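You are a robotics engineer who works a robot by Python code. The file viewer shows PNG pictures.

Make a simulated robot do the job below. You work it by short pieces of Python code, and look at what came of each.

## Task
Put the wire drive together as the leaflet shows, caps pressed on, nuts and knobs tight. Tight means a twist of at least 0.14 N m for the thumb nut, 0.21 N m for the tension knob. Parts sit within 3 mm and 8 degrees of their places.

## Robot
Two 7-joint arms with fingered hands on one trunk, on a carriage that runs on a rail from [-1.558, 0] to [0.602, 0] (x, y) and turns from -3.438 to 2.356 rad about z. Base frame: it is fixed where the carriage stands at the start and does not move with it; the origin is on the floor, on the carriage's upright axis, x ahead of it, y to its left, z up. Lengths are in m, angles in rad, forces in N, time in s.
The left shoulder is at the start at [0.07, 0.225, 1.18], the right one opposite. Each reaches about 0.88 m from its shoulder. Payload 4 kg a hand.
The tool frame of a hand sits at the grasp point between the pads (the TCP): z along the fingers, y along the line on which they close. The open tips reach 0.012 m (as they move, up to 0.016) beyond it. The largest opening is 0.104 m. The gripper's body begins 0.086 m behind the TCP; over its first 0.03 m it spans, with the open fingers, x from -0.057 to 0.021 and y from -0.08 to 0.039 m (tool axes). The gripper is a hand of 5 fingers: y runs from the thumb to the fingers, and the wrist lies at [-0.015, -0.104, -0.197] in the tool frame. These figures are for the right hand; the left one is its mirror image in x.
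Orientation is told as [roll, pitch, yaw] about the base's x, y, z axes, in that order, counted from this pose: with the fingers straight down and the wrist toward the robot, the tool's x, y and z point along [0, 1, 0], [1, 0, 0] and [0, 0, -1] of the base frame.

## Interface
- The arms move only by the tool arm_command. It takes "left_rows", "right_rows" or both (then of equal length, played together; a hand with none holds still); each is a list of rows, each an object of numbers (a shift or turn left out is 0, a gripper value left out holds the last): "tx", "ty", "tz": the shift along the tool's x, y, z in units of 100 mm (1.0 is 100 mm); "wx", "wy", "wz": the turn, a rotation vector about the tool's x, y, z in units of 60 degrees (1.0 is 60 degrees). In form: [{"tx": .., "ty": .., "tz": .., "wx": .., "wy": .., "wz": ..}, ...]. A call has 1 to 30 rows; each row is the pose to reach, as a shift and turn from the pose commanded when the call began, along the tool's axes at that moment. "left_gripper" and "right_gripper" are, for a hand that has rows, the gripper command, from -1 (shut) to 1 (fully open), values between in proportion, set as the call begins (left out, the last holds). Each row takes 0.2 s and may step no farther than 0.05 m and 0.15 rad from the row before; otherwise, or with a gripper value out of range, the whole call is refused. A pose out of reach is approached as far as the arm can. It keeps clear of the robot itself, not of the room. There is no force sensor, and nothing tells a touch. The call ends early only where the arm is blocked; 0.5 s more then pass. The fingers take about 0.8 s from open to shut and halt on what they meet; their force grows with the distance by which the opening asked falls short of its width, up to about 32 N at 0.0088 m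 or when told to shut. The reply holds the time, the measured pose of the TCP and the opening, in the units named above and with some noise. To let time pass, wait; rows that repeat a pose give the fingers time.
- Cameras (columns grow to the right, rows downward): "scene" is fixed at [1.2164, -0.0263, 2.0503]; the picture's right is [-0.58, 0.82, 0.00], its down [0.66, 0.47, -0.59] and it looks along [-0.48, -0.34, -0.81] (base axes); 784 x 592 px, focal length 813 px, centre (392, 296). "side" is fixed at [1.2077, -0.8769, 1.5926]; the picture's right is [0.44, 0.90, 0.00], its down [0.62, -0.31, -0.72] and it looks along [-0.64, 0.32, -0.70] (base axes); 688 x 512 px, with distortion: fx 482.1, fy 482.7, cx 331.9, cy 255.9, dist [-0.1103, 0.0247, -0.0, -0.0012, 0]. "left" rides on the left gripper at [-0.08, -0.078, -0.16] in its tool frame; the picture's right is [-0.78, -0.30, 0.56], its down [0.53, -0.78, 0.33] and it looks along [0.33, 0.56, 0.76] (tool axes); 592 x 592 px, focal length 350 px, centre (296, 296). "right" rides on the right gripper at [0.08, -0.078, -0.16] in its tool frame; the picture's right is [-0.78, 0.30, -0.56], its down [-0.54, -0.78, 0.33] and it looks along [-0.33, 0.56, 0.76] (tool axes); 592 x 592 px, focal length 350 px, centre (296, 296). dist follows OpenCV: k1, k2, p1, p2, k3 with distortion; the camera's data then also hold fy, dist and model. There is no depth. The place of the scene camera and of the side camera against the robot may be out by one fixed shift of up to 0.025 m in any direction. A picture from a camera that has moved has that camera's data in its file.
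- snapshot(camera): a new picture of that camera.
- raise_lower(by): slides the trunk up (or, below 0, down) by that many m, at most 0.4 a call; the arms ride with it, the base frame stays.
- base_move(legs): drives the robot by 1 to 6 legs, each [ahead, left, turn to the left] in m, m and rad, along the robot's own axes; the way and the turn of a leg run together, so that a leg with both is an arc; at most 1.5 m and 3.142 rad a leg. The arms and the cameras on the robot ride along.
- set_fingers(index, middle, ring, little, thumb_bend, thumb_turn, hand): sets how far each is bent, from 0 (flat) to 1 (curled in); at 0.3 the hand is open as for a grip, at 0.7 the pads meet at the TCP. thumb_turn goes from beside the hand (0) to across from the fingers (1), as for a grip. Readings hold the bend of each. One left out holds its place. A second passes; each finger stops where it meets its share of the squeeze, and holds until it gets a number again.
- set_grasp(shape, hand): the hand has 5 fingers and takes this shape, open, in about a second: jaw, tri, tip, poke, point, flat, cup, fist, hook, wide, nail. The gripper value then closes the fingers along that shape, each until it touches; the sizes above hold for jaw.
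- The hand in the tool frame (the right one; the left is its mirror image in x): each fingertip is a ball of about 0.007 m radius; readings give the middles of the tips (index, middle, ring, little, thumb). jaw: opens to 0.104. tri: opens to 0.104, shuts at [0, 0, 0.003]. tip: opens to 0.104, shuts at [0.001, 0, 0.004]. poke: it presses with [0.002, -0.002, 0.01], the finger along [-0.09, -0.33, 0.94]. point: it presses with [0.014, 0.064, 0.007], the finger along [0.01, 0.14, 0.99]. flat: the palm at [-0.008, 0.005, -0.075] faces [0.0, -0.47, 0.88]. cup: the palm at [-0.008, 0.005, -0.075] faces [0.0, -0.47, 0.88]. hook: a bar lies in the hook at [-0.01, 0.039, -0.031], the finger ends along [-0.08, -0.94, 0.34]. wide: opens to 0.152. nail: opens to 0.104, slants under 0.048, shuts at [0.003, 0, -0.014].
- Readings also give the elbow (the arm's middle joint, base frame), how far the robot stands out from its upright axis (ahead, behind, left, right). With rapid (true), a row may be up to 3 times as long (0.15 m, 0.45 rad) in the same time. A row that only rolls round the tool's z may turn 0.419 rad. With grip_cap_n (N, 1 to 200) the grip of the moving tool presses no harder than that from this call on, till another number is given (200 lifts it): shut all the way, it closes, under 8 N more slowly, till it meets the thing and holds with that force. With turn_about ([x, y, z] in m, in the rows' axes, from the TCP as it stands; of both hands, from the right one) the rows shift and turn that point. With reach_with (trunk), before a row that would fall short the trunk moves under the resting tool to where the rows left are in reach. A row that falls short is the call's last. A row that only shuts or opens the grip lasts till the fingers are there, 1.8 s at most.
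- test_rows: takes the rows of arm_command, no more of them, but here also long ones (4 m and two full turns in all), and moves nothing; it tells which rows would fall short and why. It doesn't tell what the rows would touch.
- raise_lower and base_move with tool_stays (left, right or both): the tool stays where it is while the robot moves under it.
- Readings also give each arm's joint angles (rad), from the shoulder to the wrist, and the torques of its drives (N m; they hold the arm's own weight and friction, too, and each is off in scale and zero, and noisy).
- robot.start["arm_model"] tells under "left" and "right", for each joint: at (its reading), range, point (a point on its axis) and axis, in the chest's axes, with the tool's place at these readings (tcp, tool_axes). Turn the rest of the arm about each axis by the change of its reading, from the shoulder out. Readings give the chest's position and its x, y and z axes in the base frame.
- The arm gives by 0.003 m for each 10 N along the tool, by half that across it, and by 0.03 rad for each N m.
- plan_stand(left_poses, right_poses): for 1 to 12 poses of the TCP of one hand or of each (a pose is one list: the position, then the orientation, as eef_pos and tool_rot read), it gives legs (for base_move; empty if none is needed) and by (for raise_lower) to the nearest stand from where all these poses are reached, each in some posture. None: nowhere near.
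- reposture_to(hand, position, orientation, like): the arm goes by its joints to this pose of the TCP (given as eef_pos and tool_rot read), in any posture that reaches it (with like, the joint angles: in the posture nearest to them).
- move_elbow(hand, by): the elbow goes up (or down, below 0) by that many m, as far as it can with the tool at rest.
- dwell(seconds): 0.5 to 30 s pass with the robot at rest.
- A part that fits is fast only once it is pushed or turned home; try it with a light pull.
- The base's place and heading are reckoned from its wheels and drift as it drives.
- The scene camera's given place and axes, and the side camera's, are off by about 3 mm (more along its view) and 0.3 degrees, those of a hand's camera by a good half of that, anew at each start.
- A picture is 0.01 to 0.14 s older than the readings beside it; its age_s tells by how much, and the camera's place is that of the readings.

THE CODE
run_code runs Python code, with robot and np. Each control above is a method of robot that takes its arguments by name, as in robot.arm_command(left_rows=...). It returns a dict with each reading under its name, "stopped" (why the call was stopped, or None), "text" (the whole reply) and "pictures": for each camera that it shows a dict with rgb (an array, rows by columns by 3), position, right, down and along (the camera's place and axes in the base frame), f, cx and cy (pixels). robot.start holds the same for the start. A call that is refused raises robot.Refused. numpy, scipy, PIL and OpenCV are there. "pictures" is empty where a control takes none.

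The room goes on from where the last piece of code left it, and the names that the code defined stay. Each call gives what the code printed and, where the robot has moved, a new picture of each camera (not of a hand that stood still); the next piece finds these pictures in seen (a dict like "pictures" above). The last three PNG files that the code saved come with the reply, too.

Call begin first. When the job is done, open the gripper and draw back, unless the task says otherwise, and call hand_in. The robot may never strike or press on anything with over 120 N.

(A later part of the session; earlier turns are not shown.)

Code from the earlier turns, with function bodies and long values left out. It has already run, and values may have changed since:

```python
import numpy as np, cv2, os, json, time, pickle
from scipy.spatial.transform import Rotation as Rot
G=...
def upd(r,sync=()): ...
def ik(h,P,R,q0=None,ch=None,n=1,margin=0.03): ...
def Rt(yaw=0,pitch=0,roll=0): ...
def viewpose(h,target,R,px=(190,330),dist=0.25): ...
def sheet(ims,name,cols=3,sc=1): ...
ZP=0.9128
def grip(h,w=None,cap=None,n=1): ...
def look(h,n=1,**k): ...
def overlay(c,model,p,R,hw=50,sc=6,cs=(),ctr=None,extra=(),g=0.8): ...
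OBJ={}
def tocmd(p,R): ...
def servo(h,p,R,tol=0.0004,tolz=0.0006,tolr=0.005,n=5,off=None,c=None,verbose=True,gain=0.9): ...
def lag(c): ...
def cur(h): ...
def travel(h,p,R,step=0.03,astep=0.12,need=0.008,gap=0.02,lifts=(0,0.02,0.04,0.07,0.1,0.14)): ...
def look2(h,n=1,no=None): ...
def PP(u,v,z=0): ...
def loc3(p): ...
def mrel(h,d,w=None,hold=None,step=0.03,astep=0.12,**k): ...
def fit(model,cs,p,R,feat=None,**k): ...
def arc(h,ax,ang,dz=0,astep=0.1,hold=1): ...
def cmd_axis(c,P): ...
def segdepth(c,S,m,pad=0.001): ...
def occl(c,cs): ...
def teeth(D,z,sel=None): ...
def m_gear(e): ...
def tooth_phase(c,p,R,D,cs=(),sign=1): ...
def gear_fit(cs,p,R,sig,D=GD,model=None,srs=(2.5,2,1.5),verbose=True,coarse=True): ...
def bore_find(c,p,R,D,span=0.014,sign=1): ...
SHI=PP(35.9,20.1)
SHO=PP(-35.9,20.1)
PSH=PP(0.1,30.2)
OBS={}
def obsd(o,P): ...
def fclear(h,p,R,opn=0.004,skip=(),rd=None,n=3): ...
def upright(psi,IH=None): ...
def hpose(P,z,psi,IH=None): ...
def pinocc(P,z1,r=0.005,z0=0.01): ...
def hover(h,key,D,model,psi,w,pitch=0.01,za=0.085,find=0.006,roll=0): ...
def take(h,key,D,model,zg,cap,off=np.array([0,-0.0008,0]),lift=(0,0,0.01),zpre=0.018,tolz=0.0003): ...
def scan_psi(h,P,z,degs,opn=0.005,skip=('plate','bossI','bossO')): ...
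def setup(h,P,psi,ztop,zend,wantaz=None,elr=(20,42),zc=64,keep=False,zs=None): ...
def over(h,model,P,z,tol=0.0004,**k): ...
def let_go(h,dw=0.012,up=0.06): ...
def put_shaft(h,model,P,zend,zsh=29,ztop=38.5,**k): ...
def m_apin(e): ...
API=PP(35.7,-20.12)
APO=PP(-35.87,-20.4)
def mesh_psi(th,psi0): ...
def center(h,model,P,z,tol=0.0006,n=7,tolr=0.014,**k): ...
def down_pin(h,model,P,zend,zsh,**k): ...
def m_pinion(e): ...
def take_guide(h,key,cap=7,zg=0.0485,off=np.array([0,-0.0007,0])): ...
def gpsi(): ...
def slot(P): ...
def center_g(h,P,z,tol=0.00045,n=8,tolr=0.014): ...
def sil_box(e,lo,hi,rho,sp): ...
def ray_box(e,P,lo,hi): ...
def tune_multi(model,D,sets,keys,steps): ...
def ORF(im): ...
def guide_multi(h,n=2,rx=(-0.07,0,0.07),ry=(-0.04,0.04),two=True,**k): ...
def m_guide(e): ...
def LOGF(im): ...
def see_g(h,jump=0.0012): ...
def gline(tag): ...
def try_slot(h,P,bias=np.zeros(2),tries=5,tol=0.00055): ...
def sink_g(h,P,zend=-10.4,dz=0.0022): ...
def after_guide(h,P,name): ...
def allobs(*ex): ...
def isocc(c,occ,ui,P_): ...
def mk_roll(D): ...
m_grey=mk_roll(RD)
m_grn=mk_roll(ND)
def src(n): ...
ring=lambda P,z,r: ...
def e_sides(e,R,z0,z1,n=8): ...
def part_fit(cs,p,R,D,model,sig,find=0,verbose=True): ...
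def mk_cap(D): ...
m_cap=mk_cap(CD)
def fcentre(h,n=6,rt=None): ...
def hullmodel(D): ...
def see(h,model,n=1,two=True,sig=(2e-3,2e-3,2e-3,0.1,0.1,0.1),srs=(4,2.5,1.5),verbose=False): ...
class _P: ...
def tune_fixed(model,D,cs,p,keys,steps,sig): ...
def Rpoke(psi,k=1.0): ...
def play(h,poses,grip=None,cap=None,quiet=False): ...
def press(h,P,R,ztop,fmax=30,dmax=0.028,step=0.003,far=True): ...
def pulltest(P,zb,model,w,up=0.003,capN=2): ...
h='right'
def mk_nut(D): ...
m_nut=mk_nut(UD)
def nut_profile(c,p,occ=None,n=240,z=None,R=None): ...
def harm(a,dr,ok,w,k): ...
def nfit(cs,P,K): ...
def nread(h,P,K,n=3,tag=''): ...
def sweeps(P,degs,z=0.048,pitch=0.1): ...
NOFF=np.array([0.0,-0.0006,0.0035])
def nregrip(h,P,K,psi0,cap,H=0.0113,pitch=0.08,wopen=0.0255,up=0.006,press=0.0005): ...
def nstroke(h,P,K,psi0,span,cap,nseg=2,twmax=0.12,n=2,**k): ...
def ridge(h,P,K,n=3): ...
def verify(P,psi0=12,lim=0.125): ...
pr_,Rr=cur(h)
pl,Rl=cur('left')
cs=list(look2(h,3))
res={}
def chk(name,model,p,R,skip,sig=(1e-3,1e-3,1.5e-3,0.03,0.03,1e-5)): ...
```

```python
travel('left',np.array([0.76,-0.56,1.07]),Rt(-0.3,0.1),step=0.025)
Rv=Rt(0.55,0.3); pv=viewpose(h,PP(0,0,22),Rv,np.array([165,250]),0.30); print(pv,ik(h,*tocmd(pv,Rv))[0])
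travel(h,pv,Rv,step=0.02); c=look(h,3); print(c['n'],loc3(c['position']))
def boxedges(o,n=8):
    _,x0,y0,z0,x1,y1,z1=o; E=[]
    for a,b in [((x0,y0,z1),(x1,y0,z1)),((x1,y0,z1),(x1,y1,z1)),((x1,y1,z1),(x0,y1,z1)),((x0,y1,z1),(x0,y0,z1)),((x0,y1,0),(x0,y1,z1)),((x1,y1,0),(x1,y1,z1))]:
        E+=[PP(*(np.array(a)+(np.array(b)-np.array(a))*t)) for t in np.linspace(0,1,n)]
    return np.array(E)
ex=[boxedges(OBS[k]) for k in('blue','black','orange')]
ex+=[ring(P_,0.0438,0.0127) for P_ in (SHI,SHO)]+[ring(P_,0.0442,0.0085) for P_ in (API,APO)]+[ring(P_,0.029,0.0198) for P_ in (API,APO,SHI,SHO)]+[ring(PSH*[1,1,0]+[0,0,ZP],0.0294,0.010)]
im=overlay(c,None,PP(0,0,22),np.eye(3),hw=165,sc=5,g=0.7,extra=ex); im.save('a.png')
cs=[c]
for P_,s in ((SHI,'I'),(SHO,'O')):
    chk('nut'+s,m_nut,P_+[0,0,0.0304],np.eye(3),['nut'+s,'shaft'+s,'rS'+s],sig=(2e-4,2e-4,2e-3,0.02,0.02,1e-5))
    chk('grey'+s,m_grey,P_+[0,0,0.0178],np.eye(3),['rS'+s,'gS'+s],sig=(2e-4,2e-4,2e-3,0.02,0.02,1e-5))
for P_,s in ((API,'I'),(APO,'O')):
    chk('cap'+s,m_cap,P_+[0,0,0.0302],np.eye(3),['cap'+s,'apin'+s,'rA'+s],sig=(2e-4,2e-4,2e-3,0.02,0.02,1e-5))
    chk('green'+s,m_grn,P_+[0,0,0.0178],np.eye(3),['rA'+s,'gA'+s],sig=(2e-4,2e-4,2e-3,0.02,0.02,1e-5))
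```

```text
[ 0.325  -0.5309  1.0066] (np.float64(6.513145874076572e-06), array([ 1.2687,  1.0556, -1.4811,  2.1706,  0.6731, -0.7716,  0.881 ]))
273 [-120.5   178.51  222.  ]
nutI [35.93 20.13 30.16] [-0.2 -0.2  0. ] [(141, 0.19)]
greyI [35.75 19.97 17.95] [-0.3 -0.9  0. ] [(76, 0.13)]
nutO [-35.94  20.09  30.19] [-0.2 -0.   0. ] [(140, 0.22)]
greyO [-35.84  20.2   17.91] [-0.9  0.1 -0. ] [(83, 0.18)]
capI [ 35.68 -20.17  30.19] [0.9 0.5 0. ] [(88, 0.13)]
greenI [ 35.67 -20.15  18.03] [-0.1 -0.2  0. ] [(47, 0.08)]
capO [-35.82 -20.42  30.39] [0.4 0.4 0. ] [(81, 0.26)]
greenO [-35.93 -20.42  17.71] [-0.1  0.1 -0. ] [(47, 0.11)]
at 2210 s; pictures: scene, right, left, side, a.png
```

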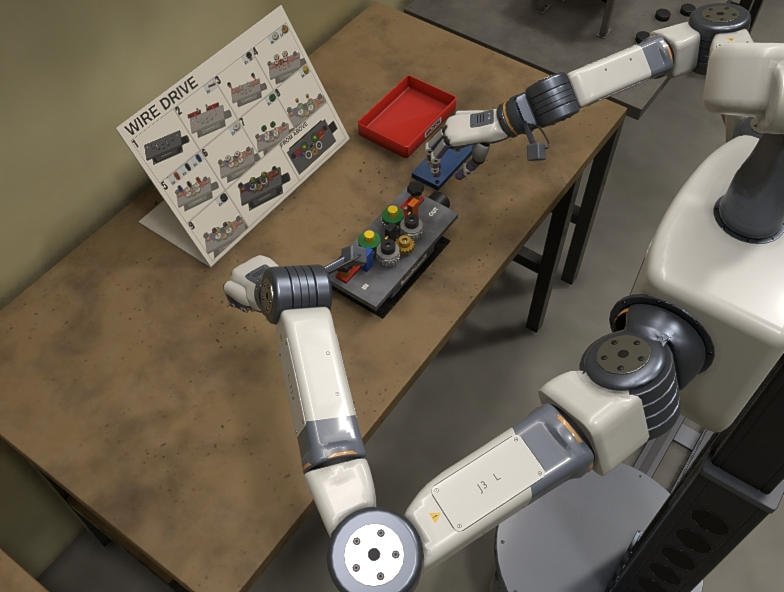

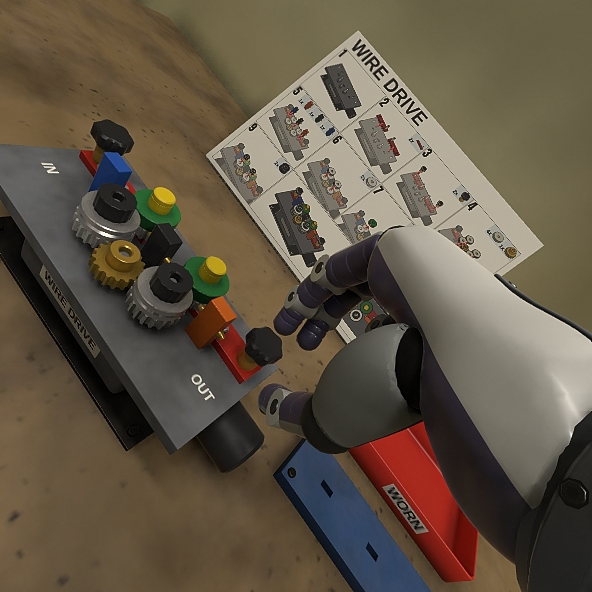

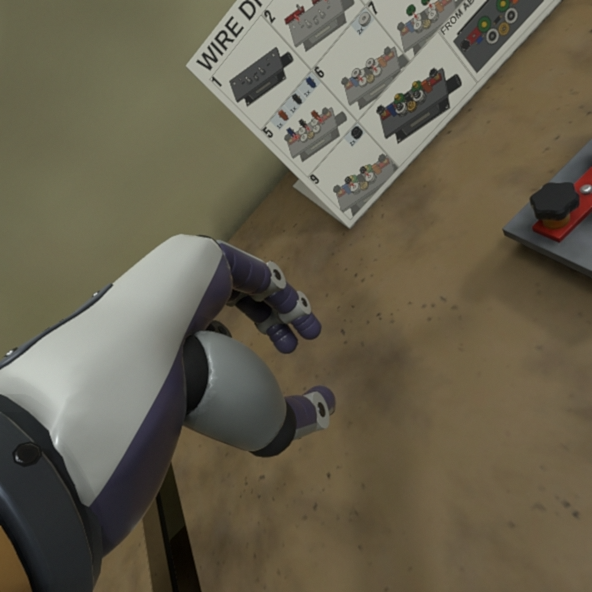

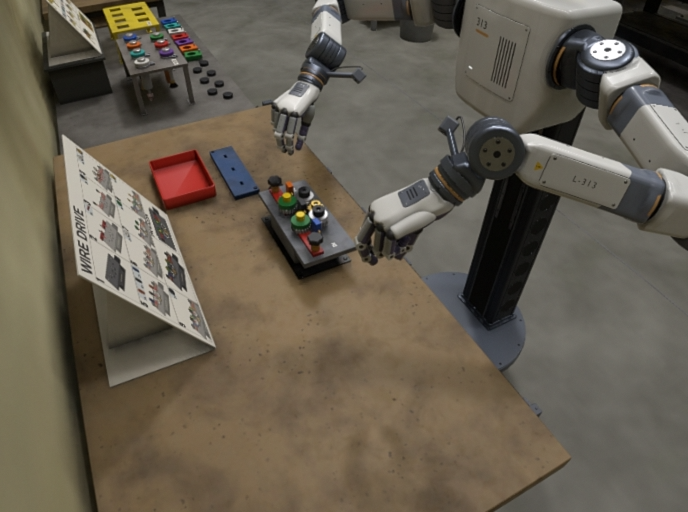

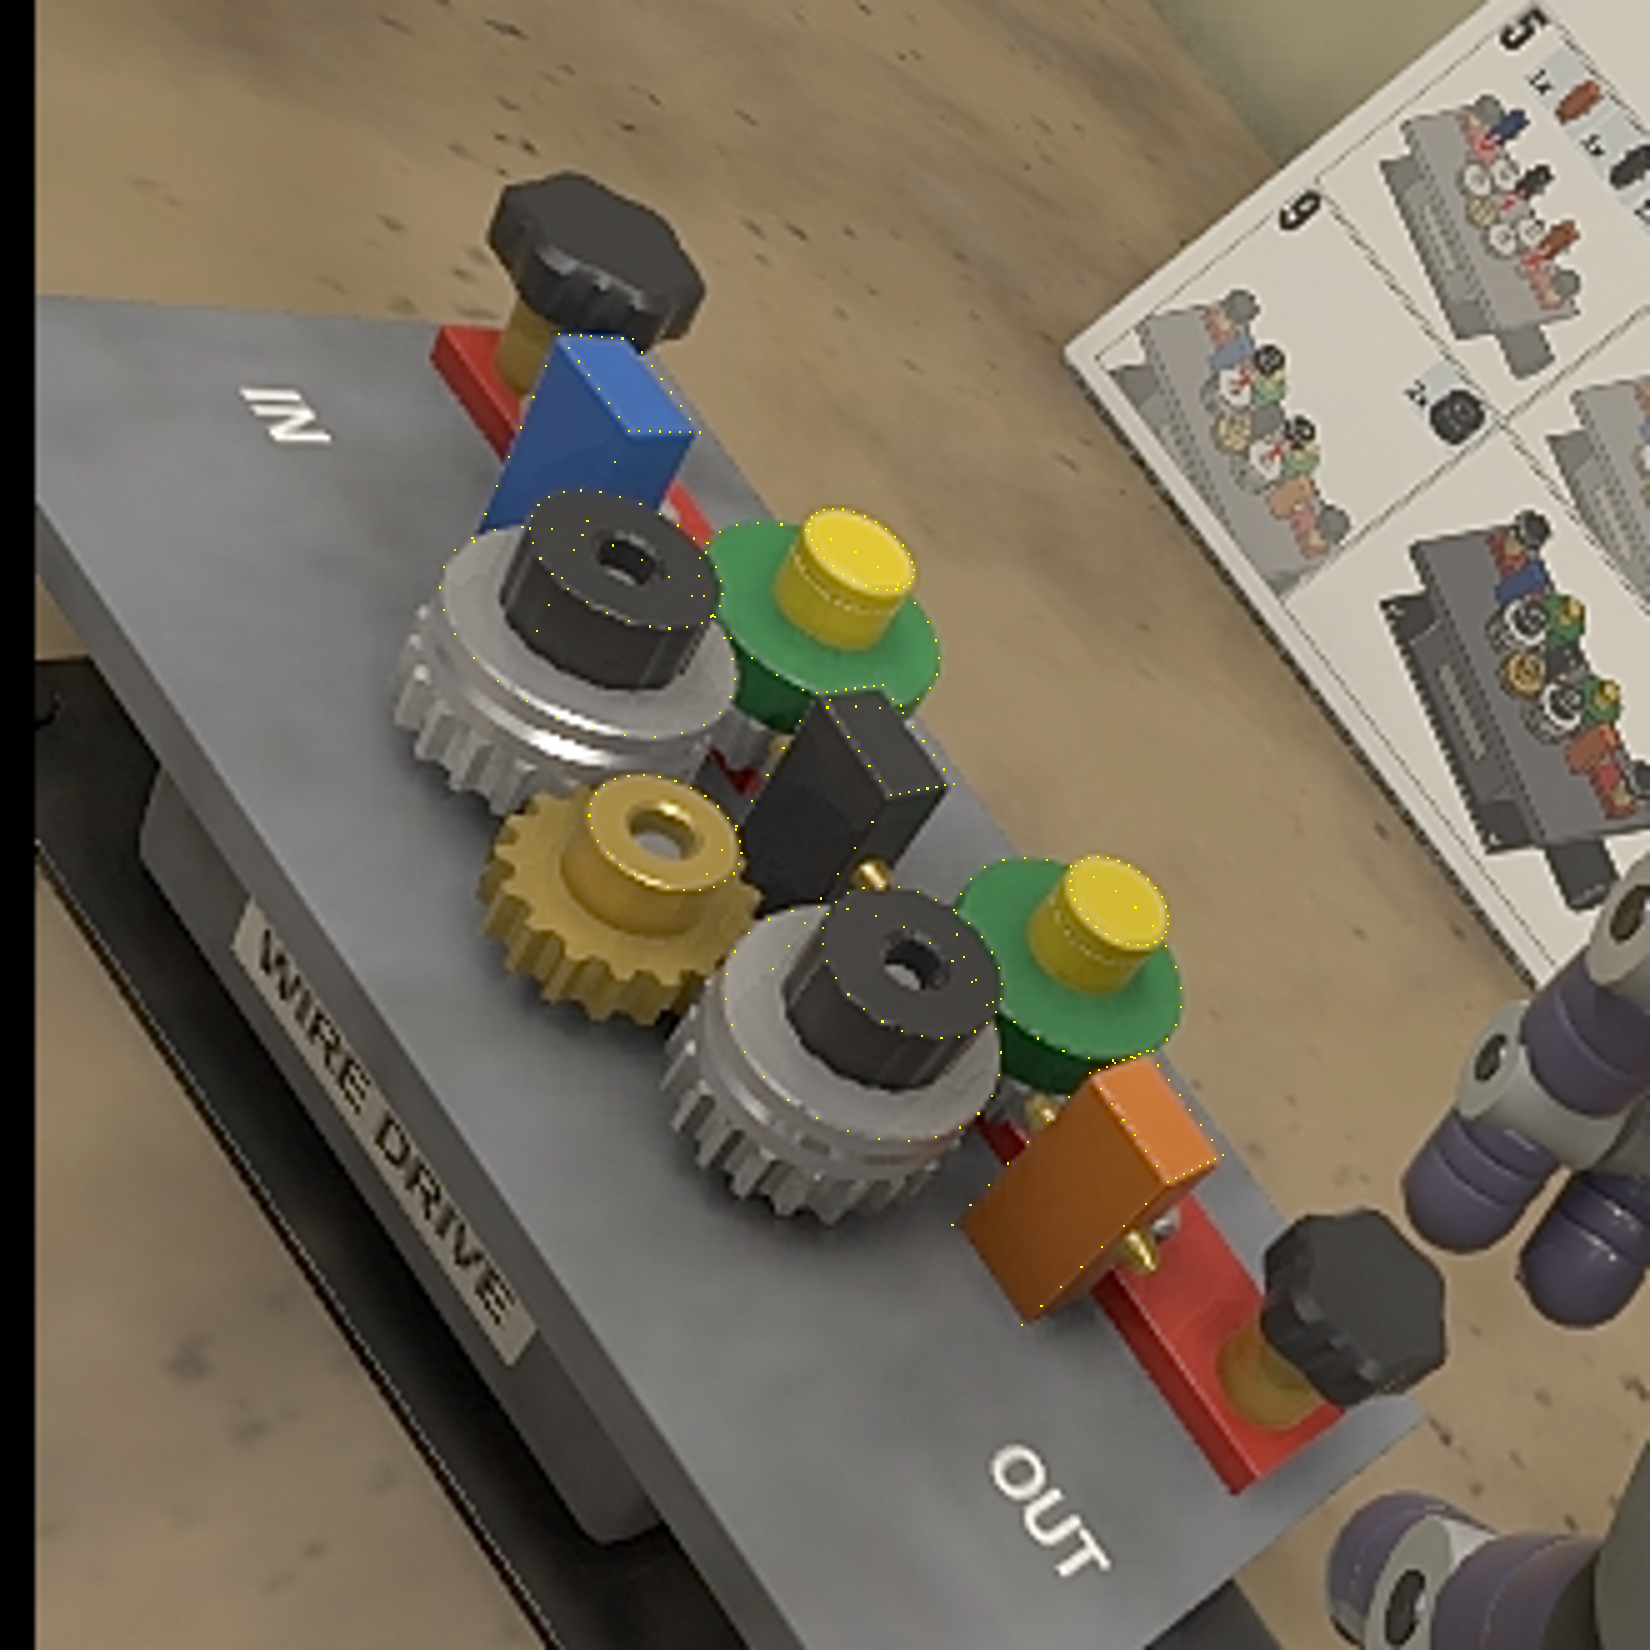

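```python
travel('right',np.array([0.24,-0.53,1.10]),Rt(0.6,0.15),step=0.025)
travel('left',np.array([0.76,-0.53,1.10]),Rt(-0.3,0.1),step=0.025)
for hh in('left','right'):
    play(hh,[G.cmd[hh]]*5,grip=1.0,cap=200)
r=upd(robot.dwell(seconds=2)); print(r['left_gripper_width'],r['right_gripper_width'],r['left_eef_pos'],r['right_eef_pos'])
s1=robot.snapshot(camera='scene')['pictures']['scene']['rgb']
from PIL import Image
Image.fromarray(s1).crop((300,60,520,330)).resize((880,1080),Image.BICUBIC).save('a.png')
```

```text
0.0964 0.1031 [0.7644, -0.535, 1.0996] [0.2439, -0.5322, 1.1011]
at 2223 s; pictures: scene, right, left, side, a.png
```

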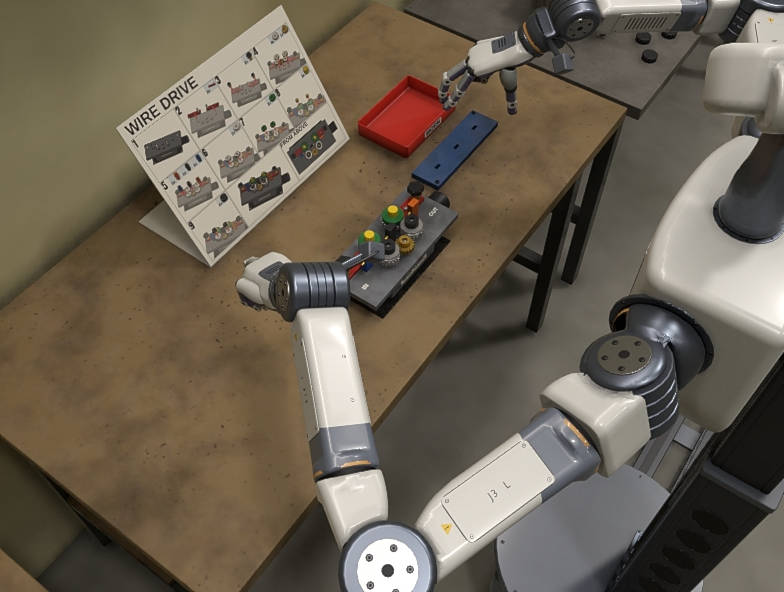

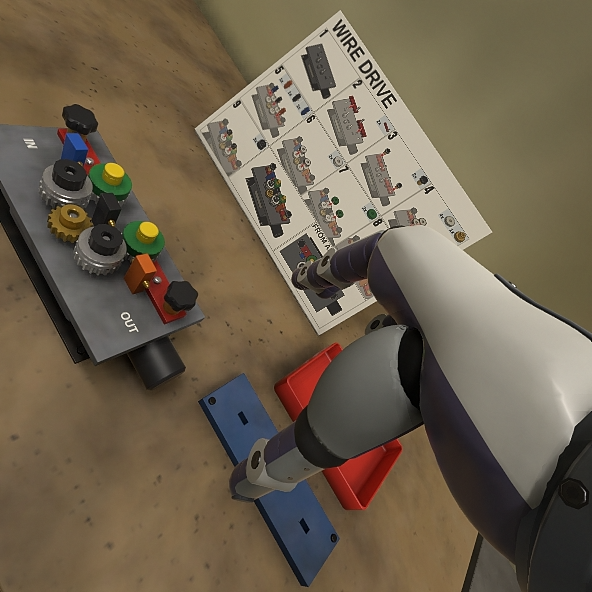

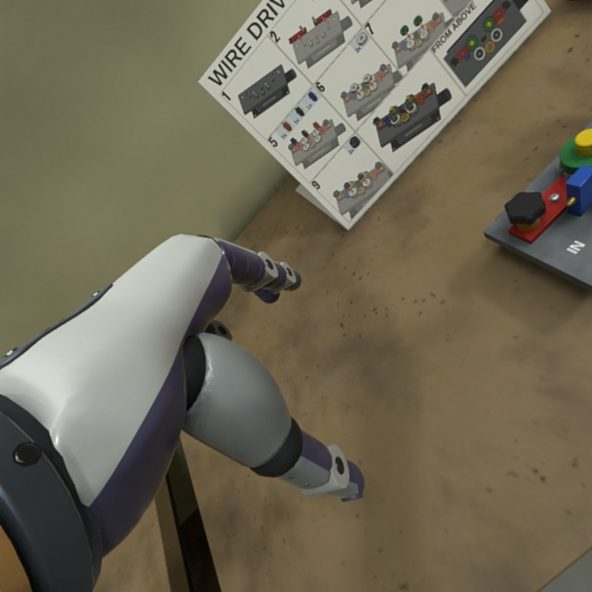

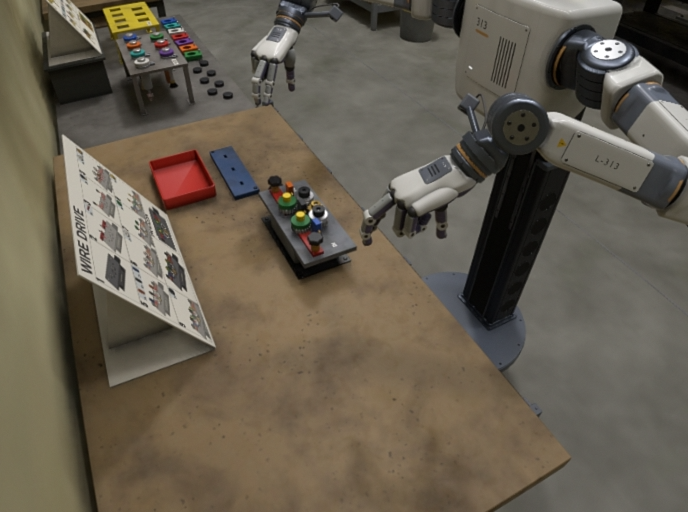

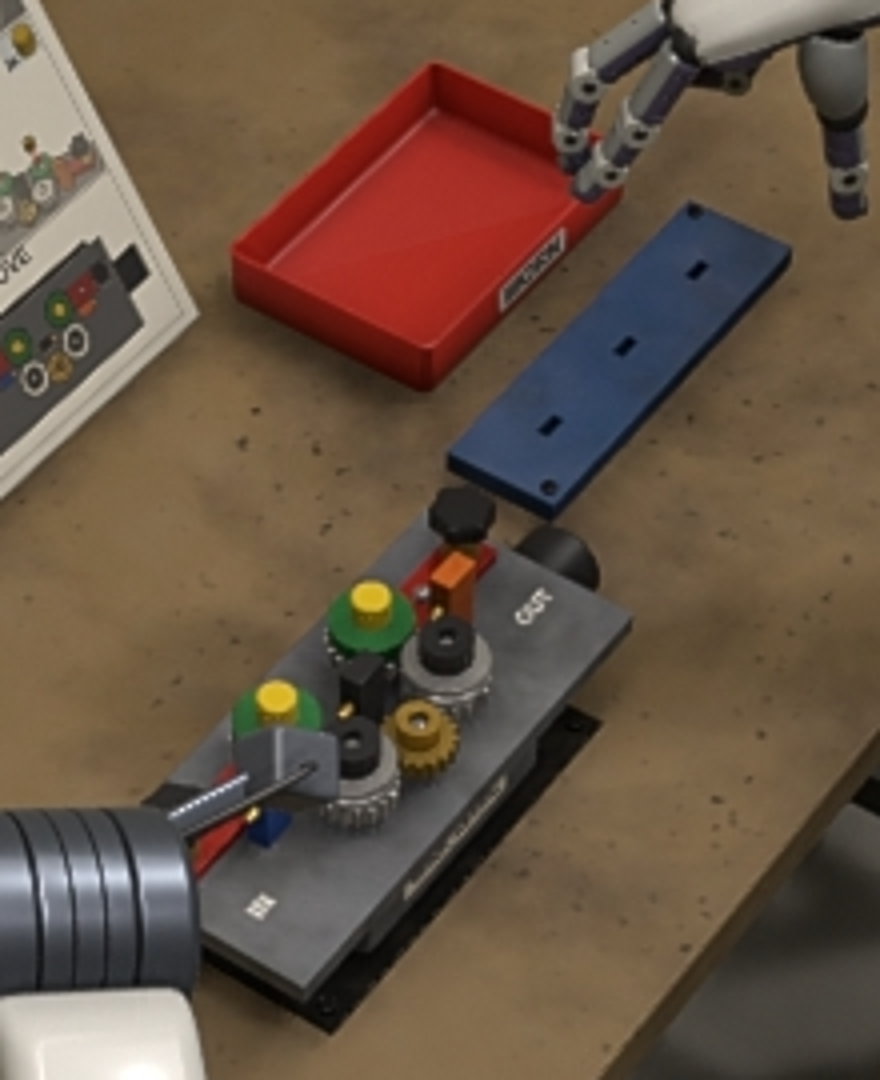

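Request:
hand_in()

```text
Handed in.
```

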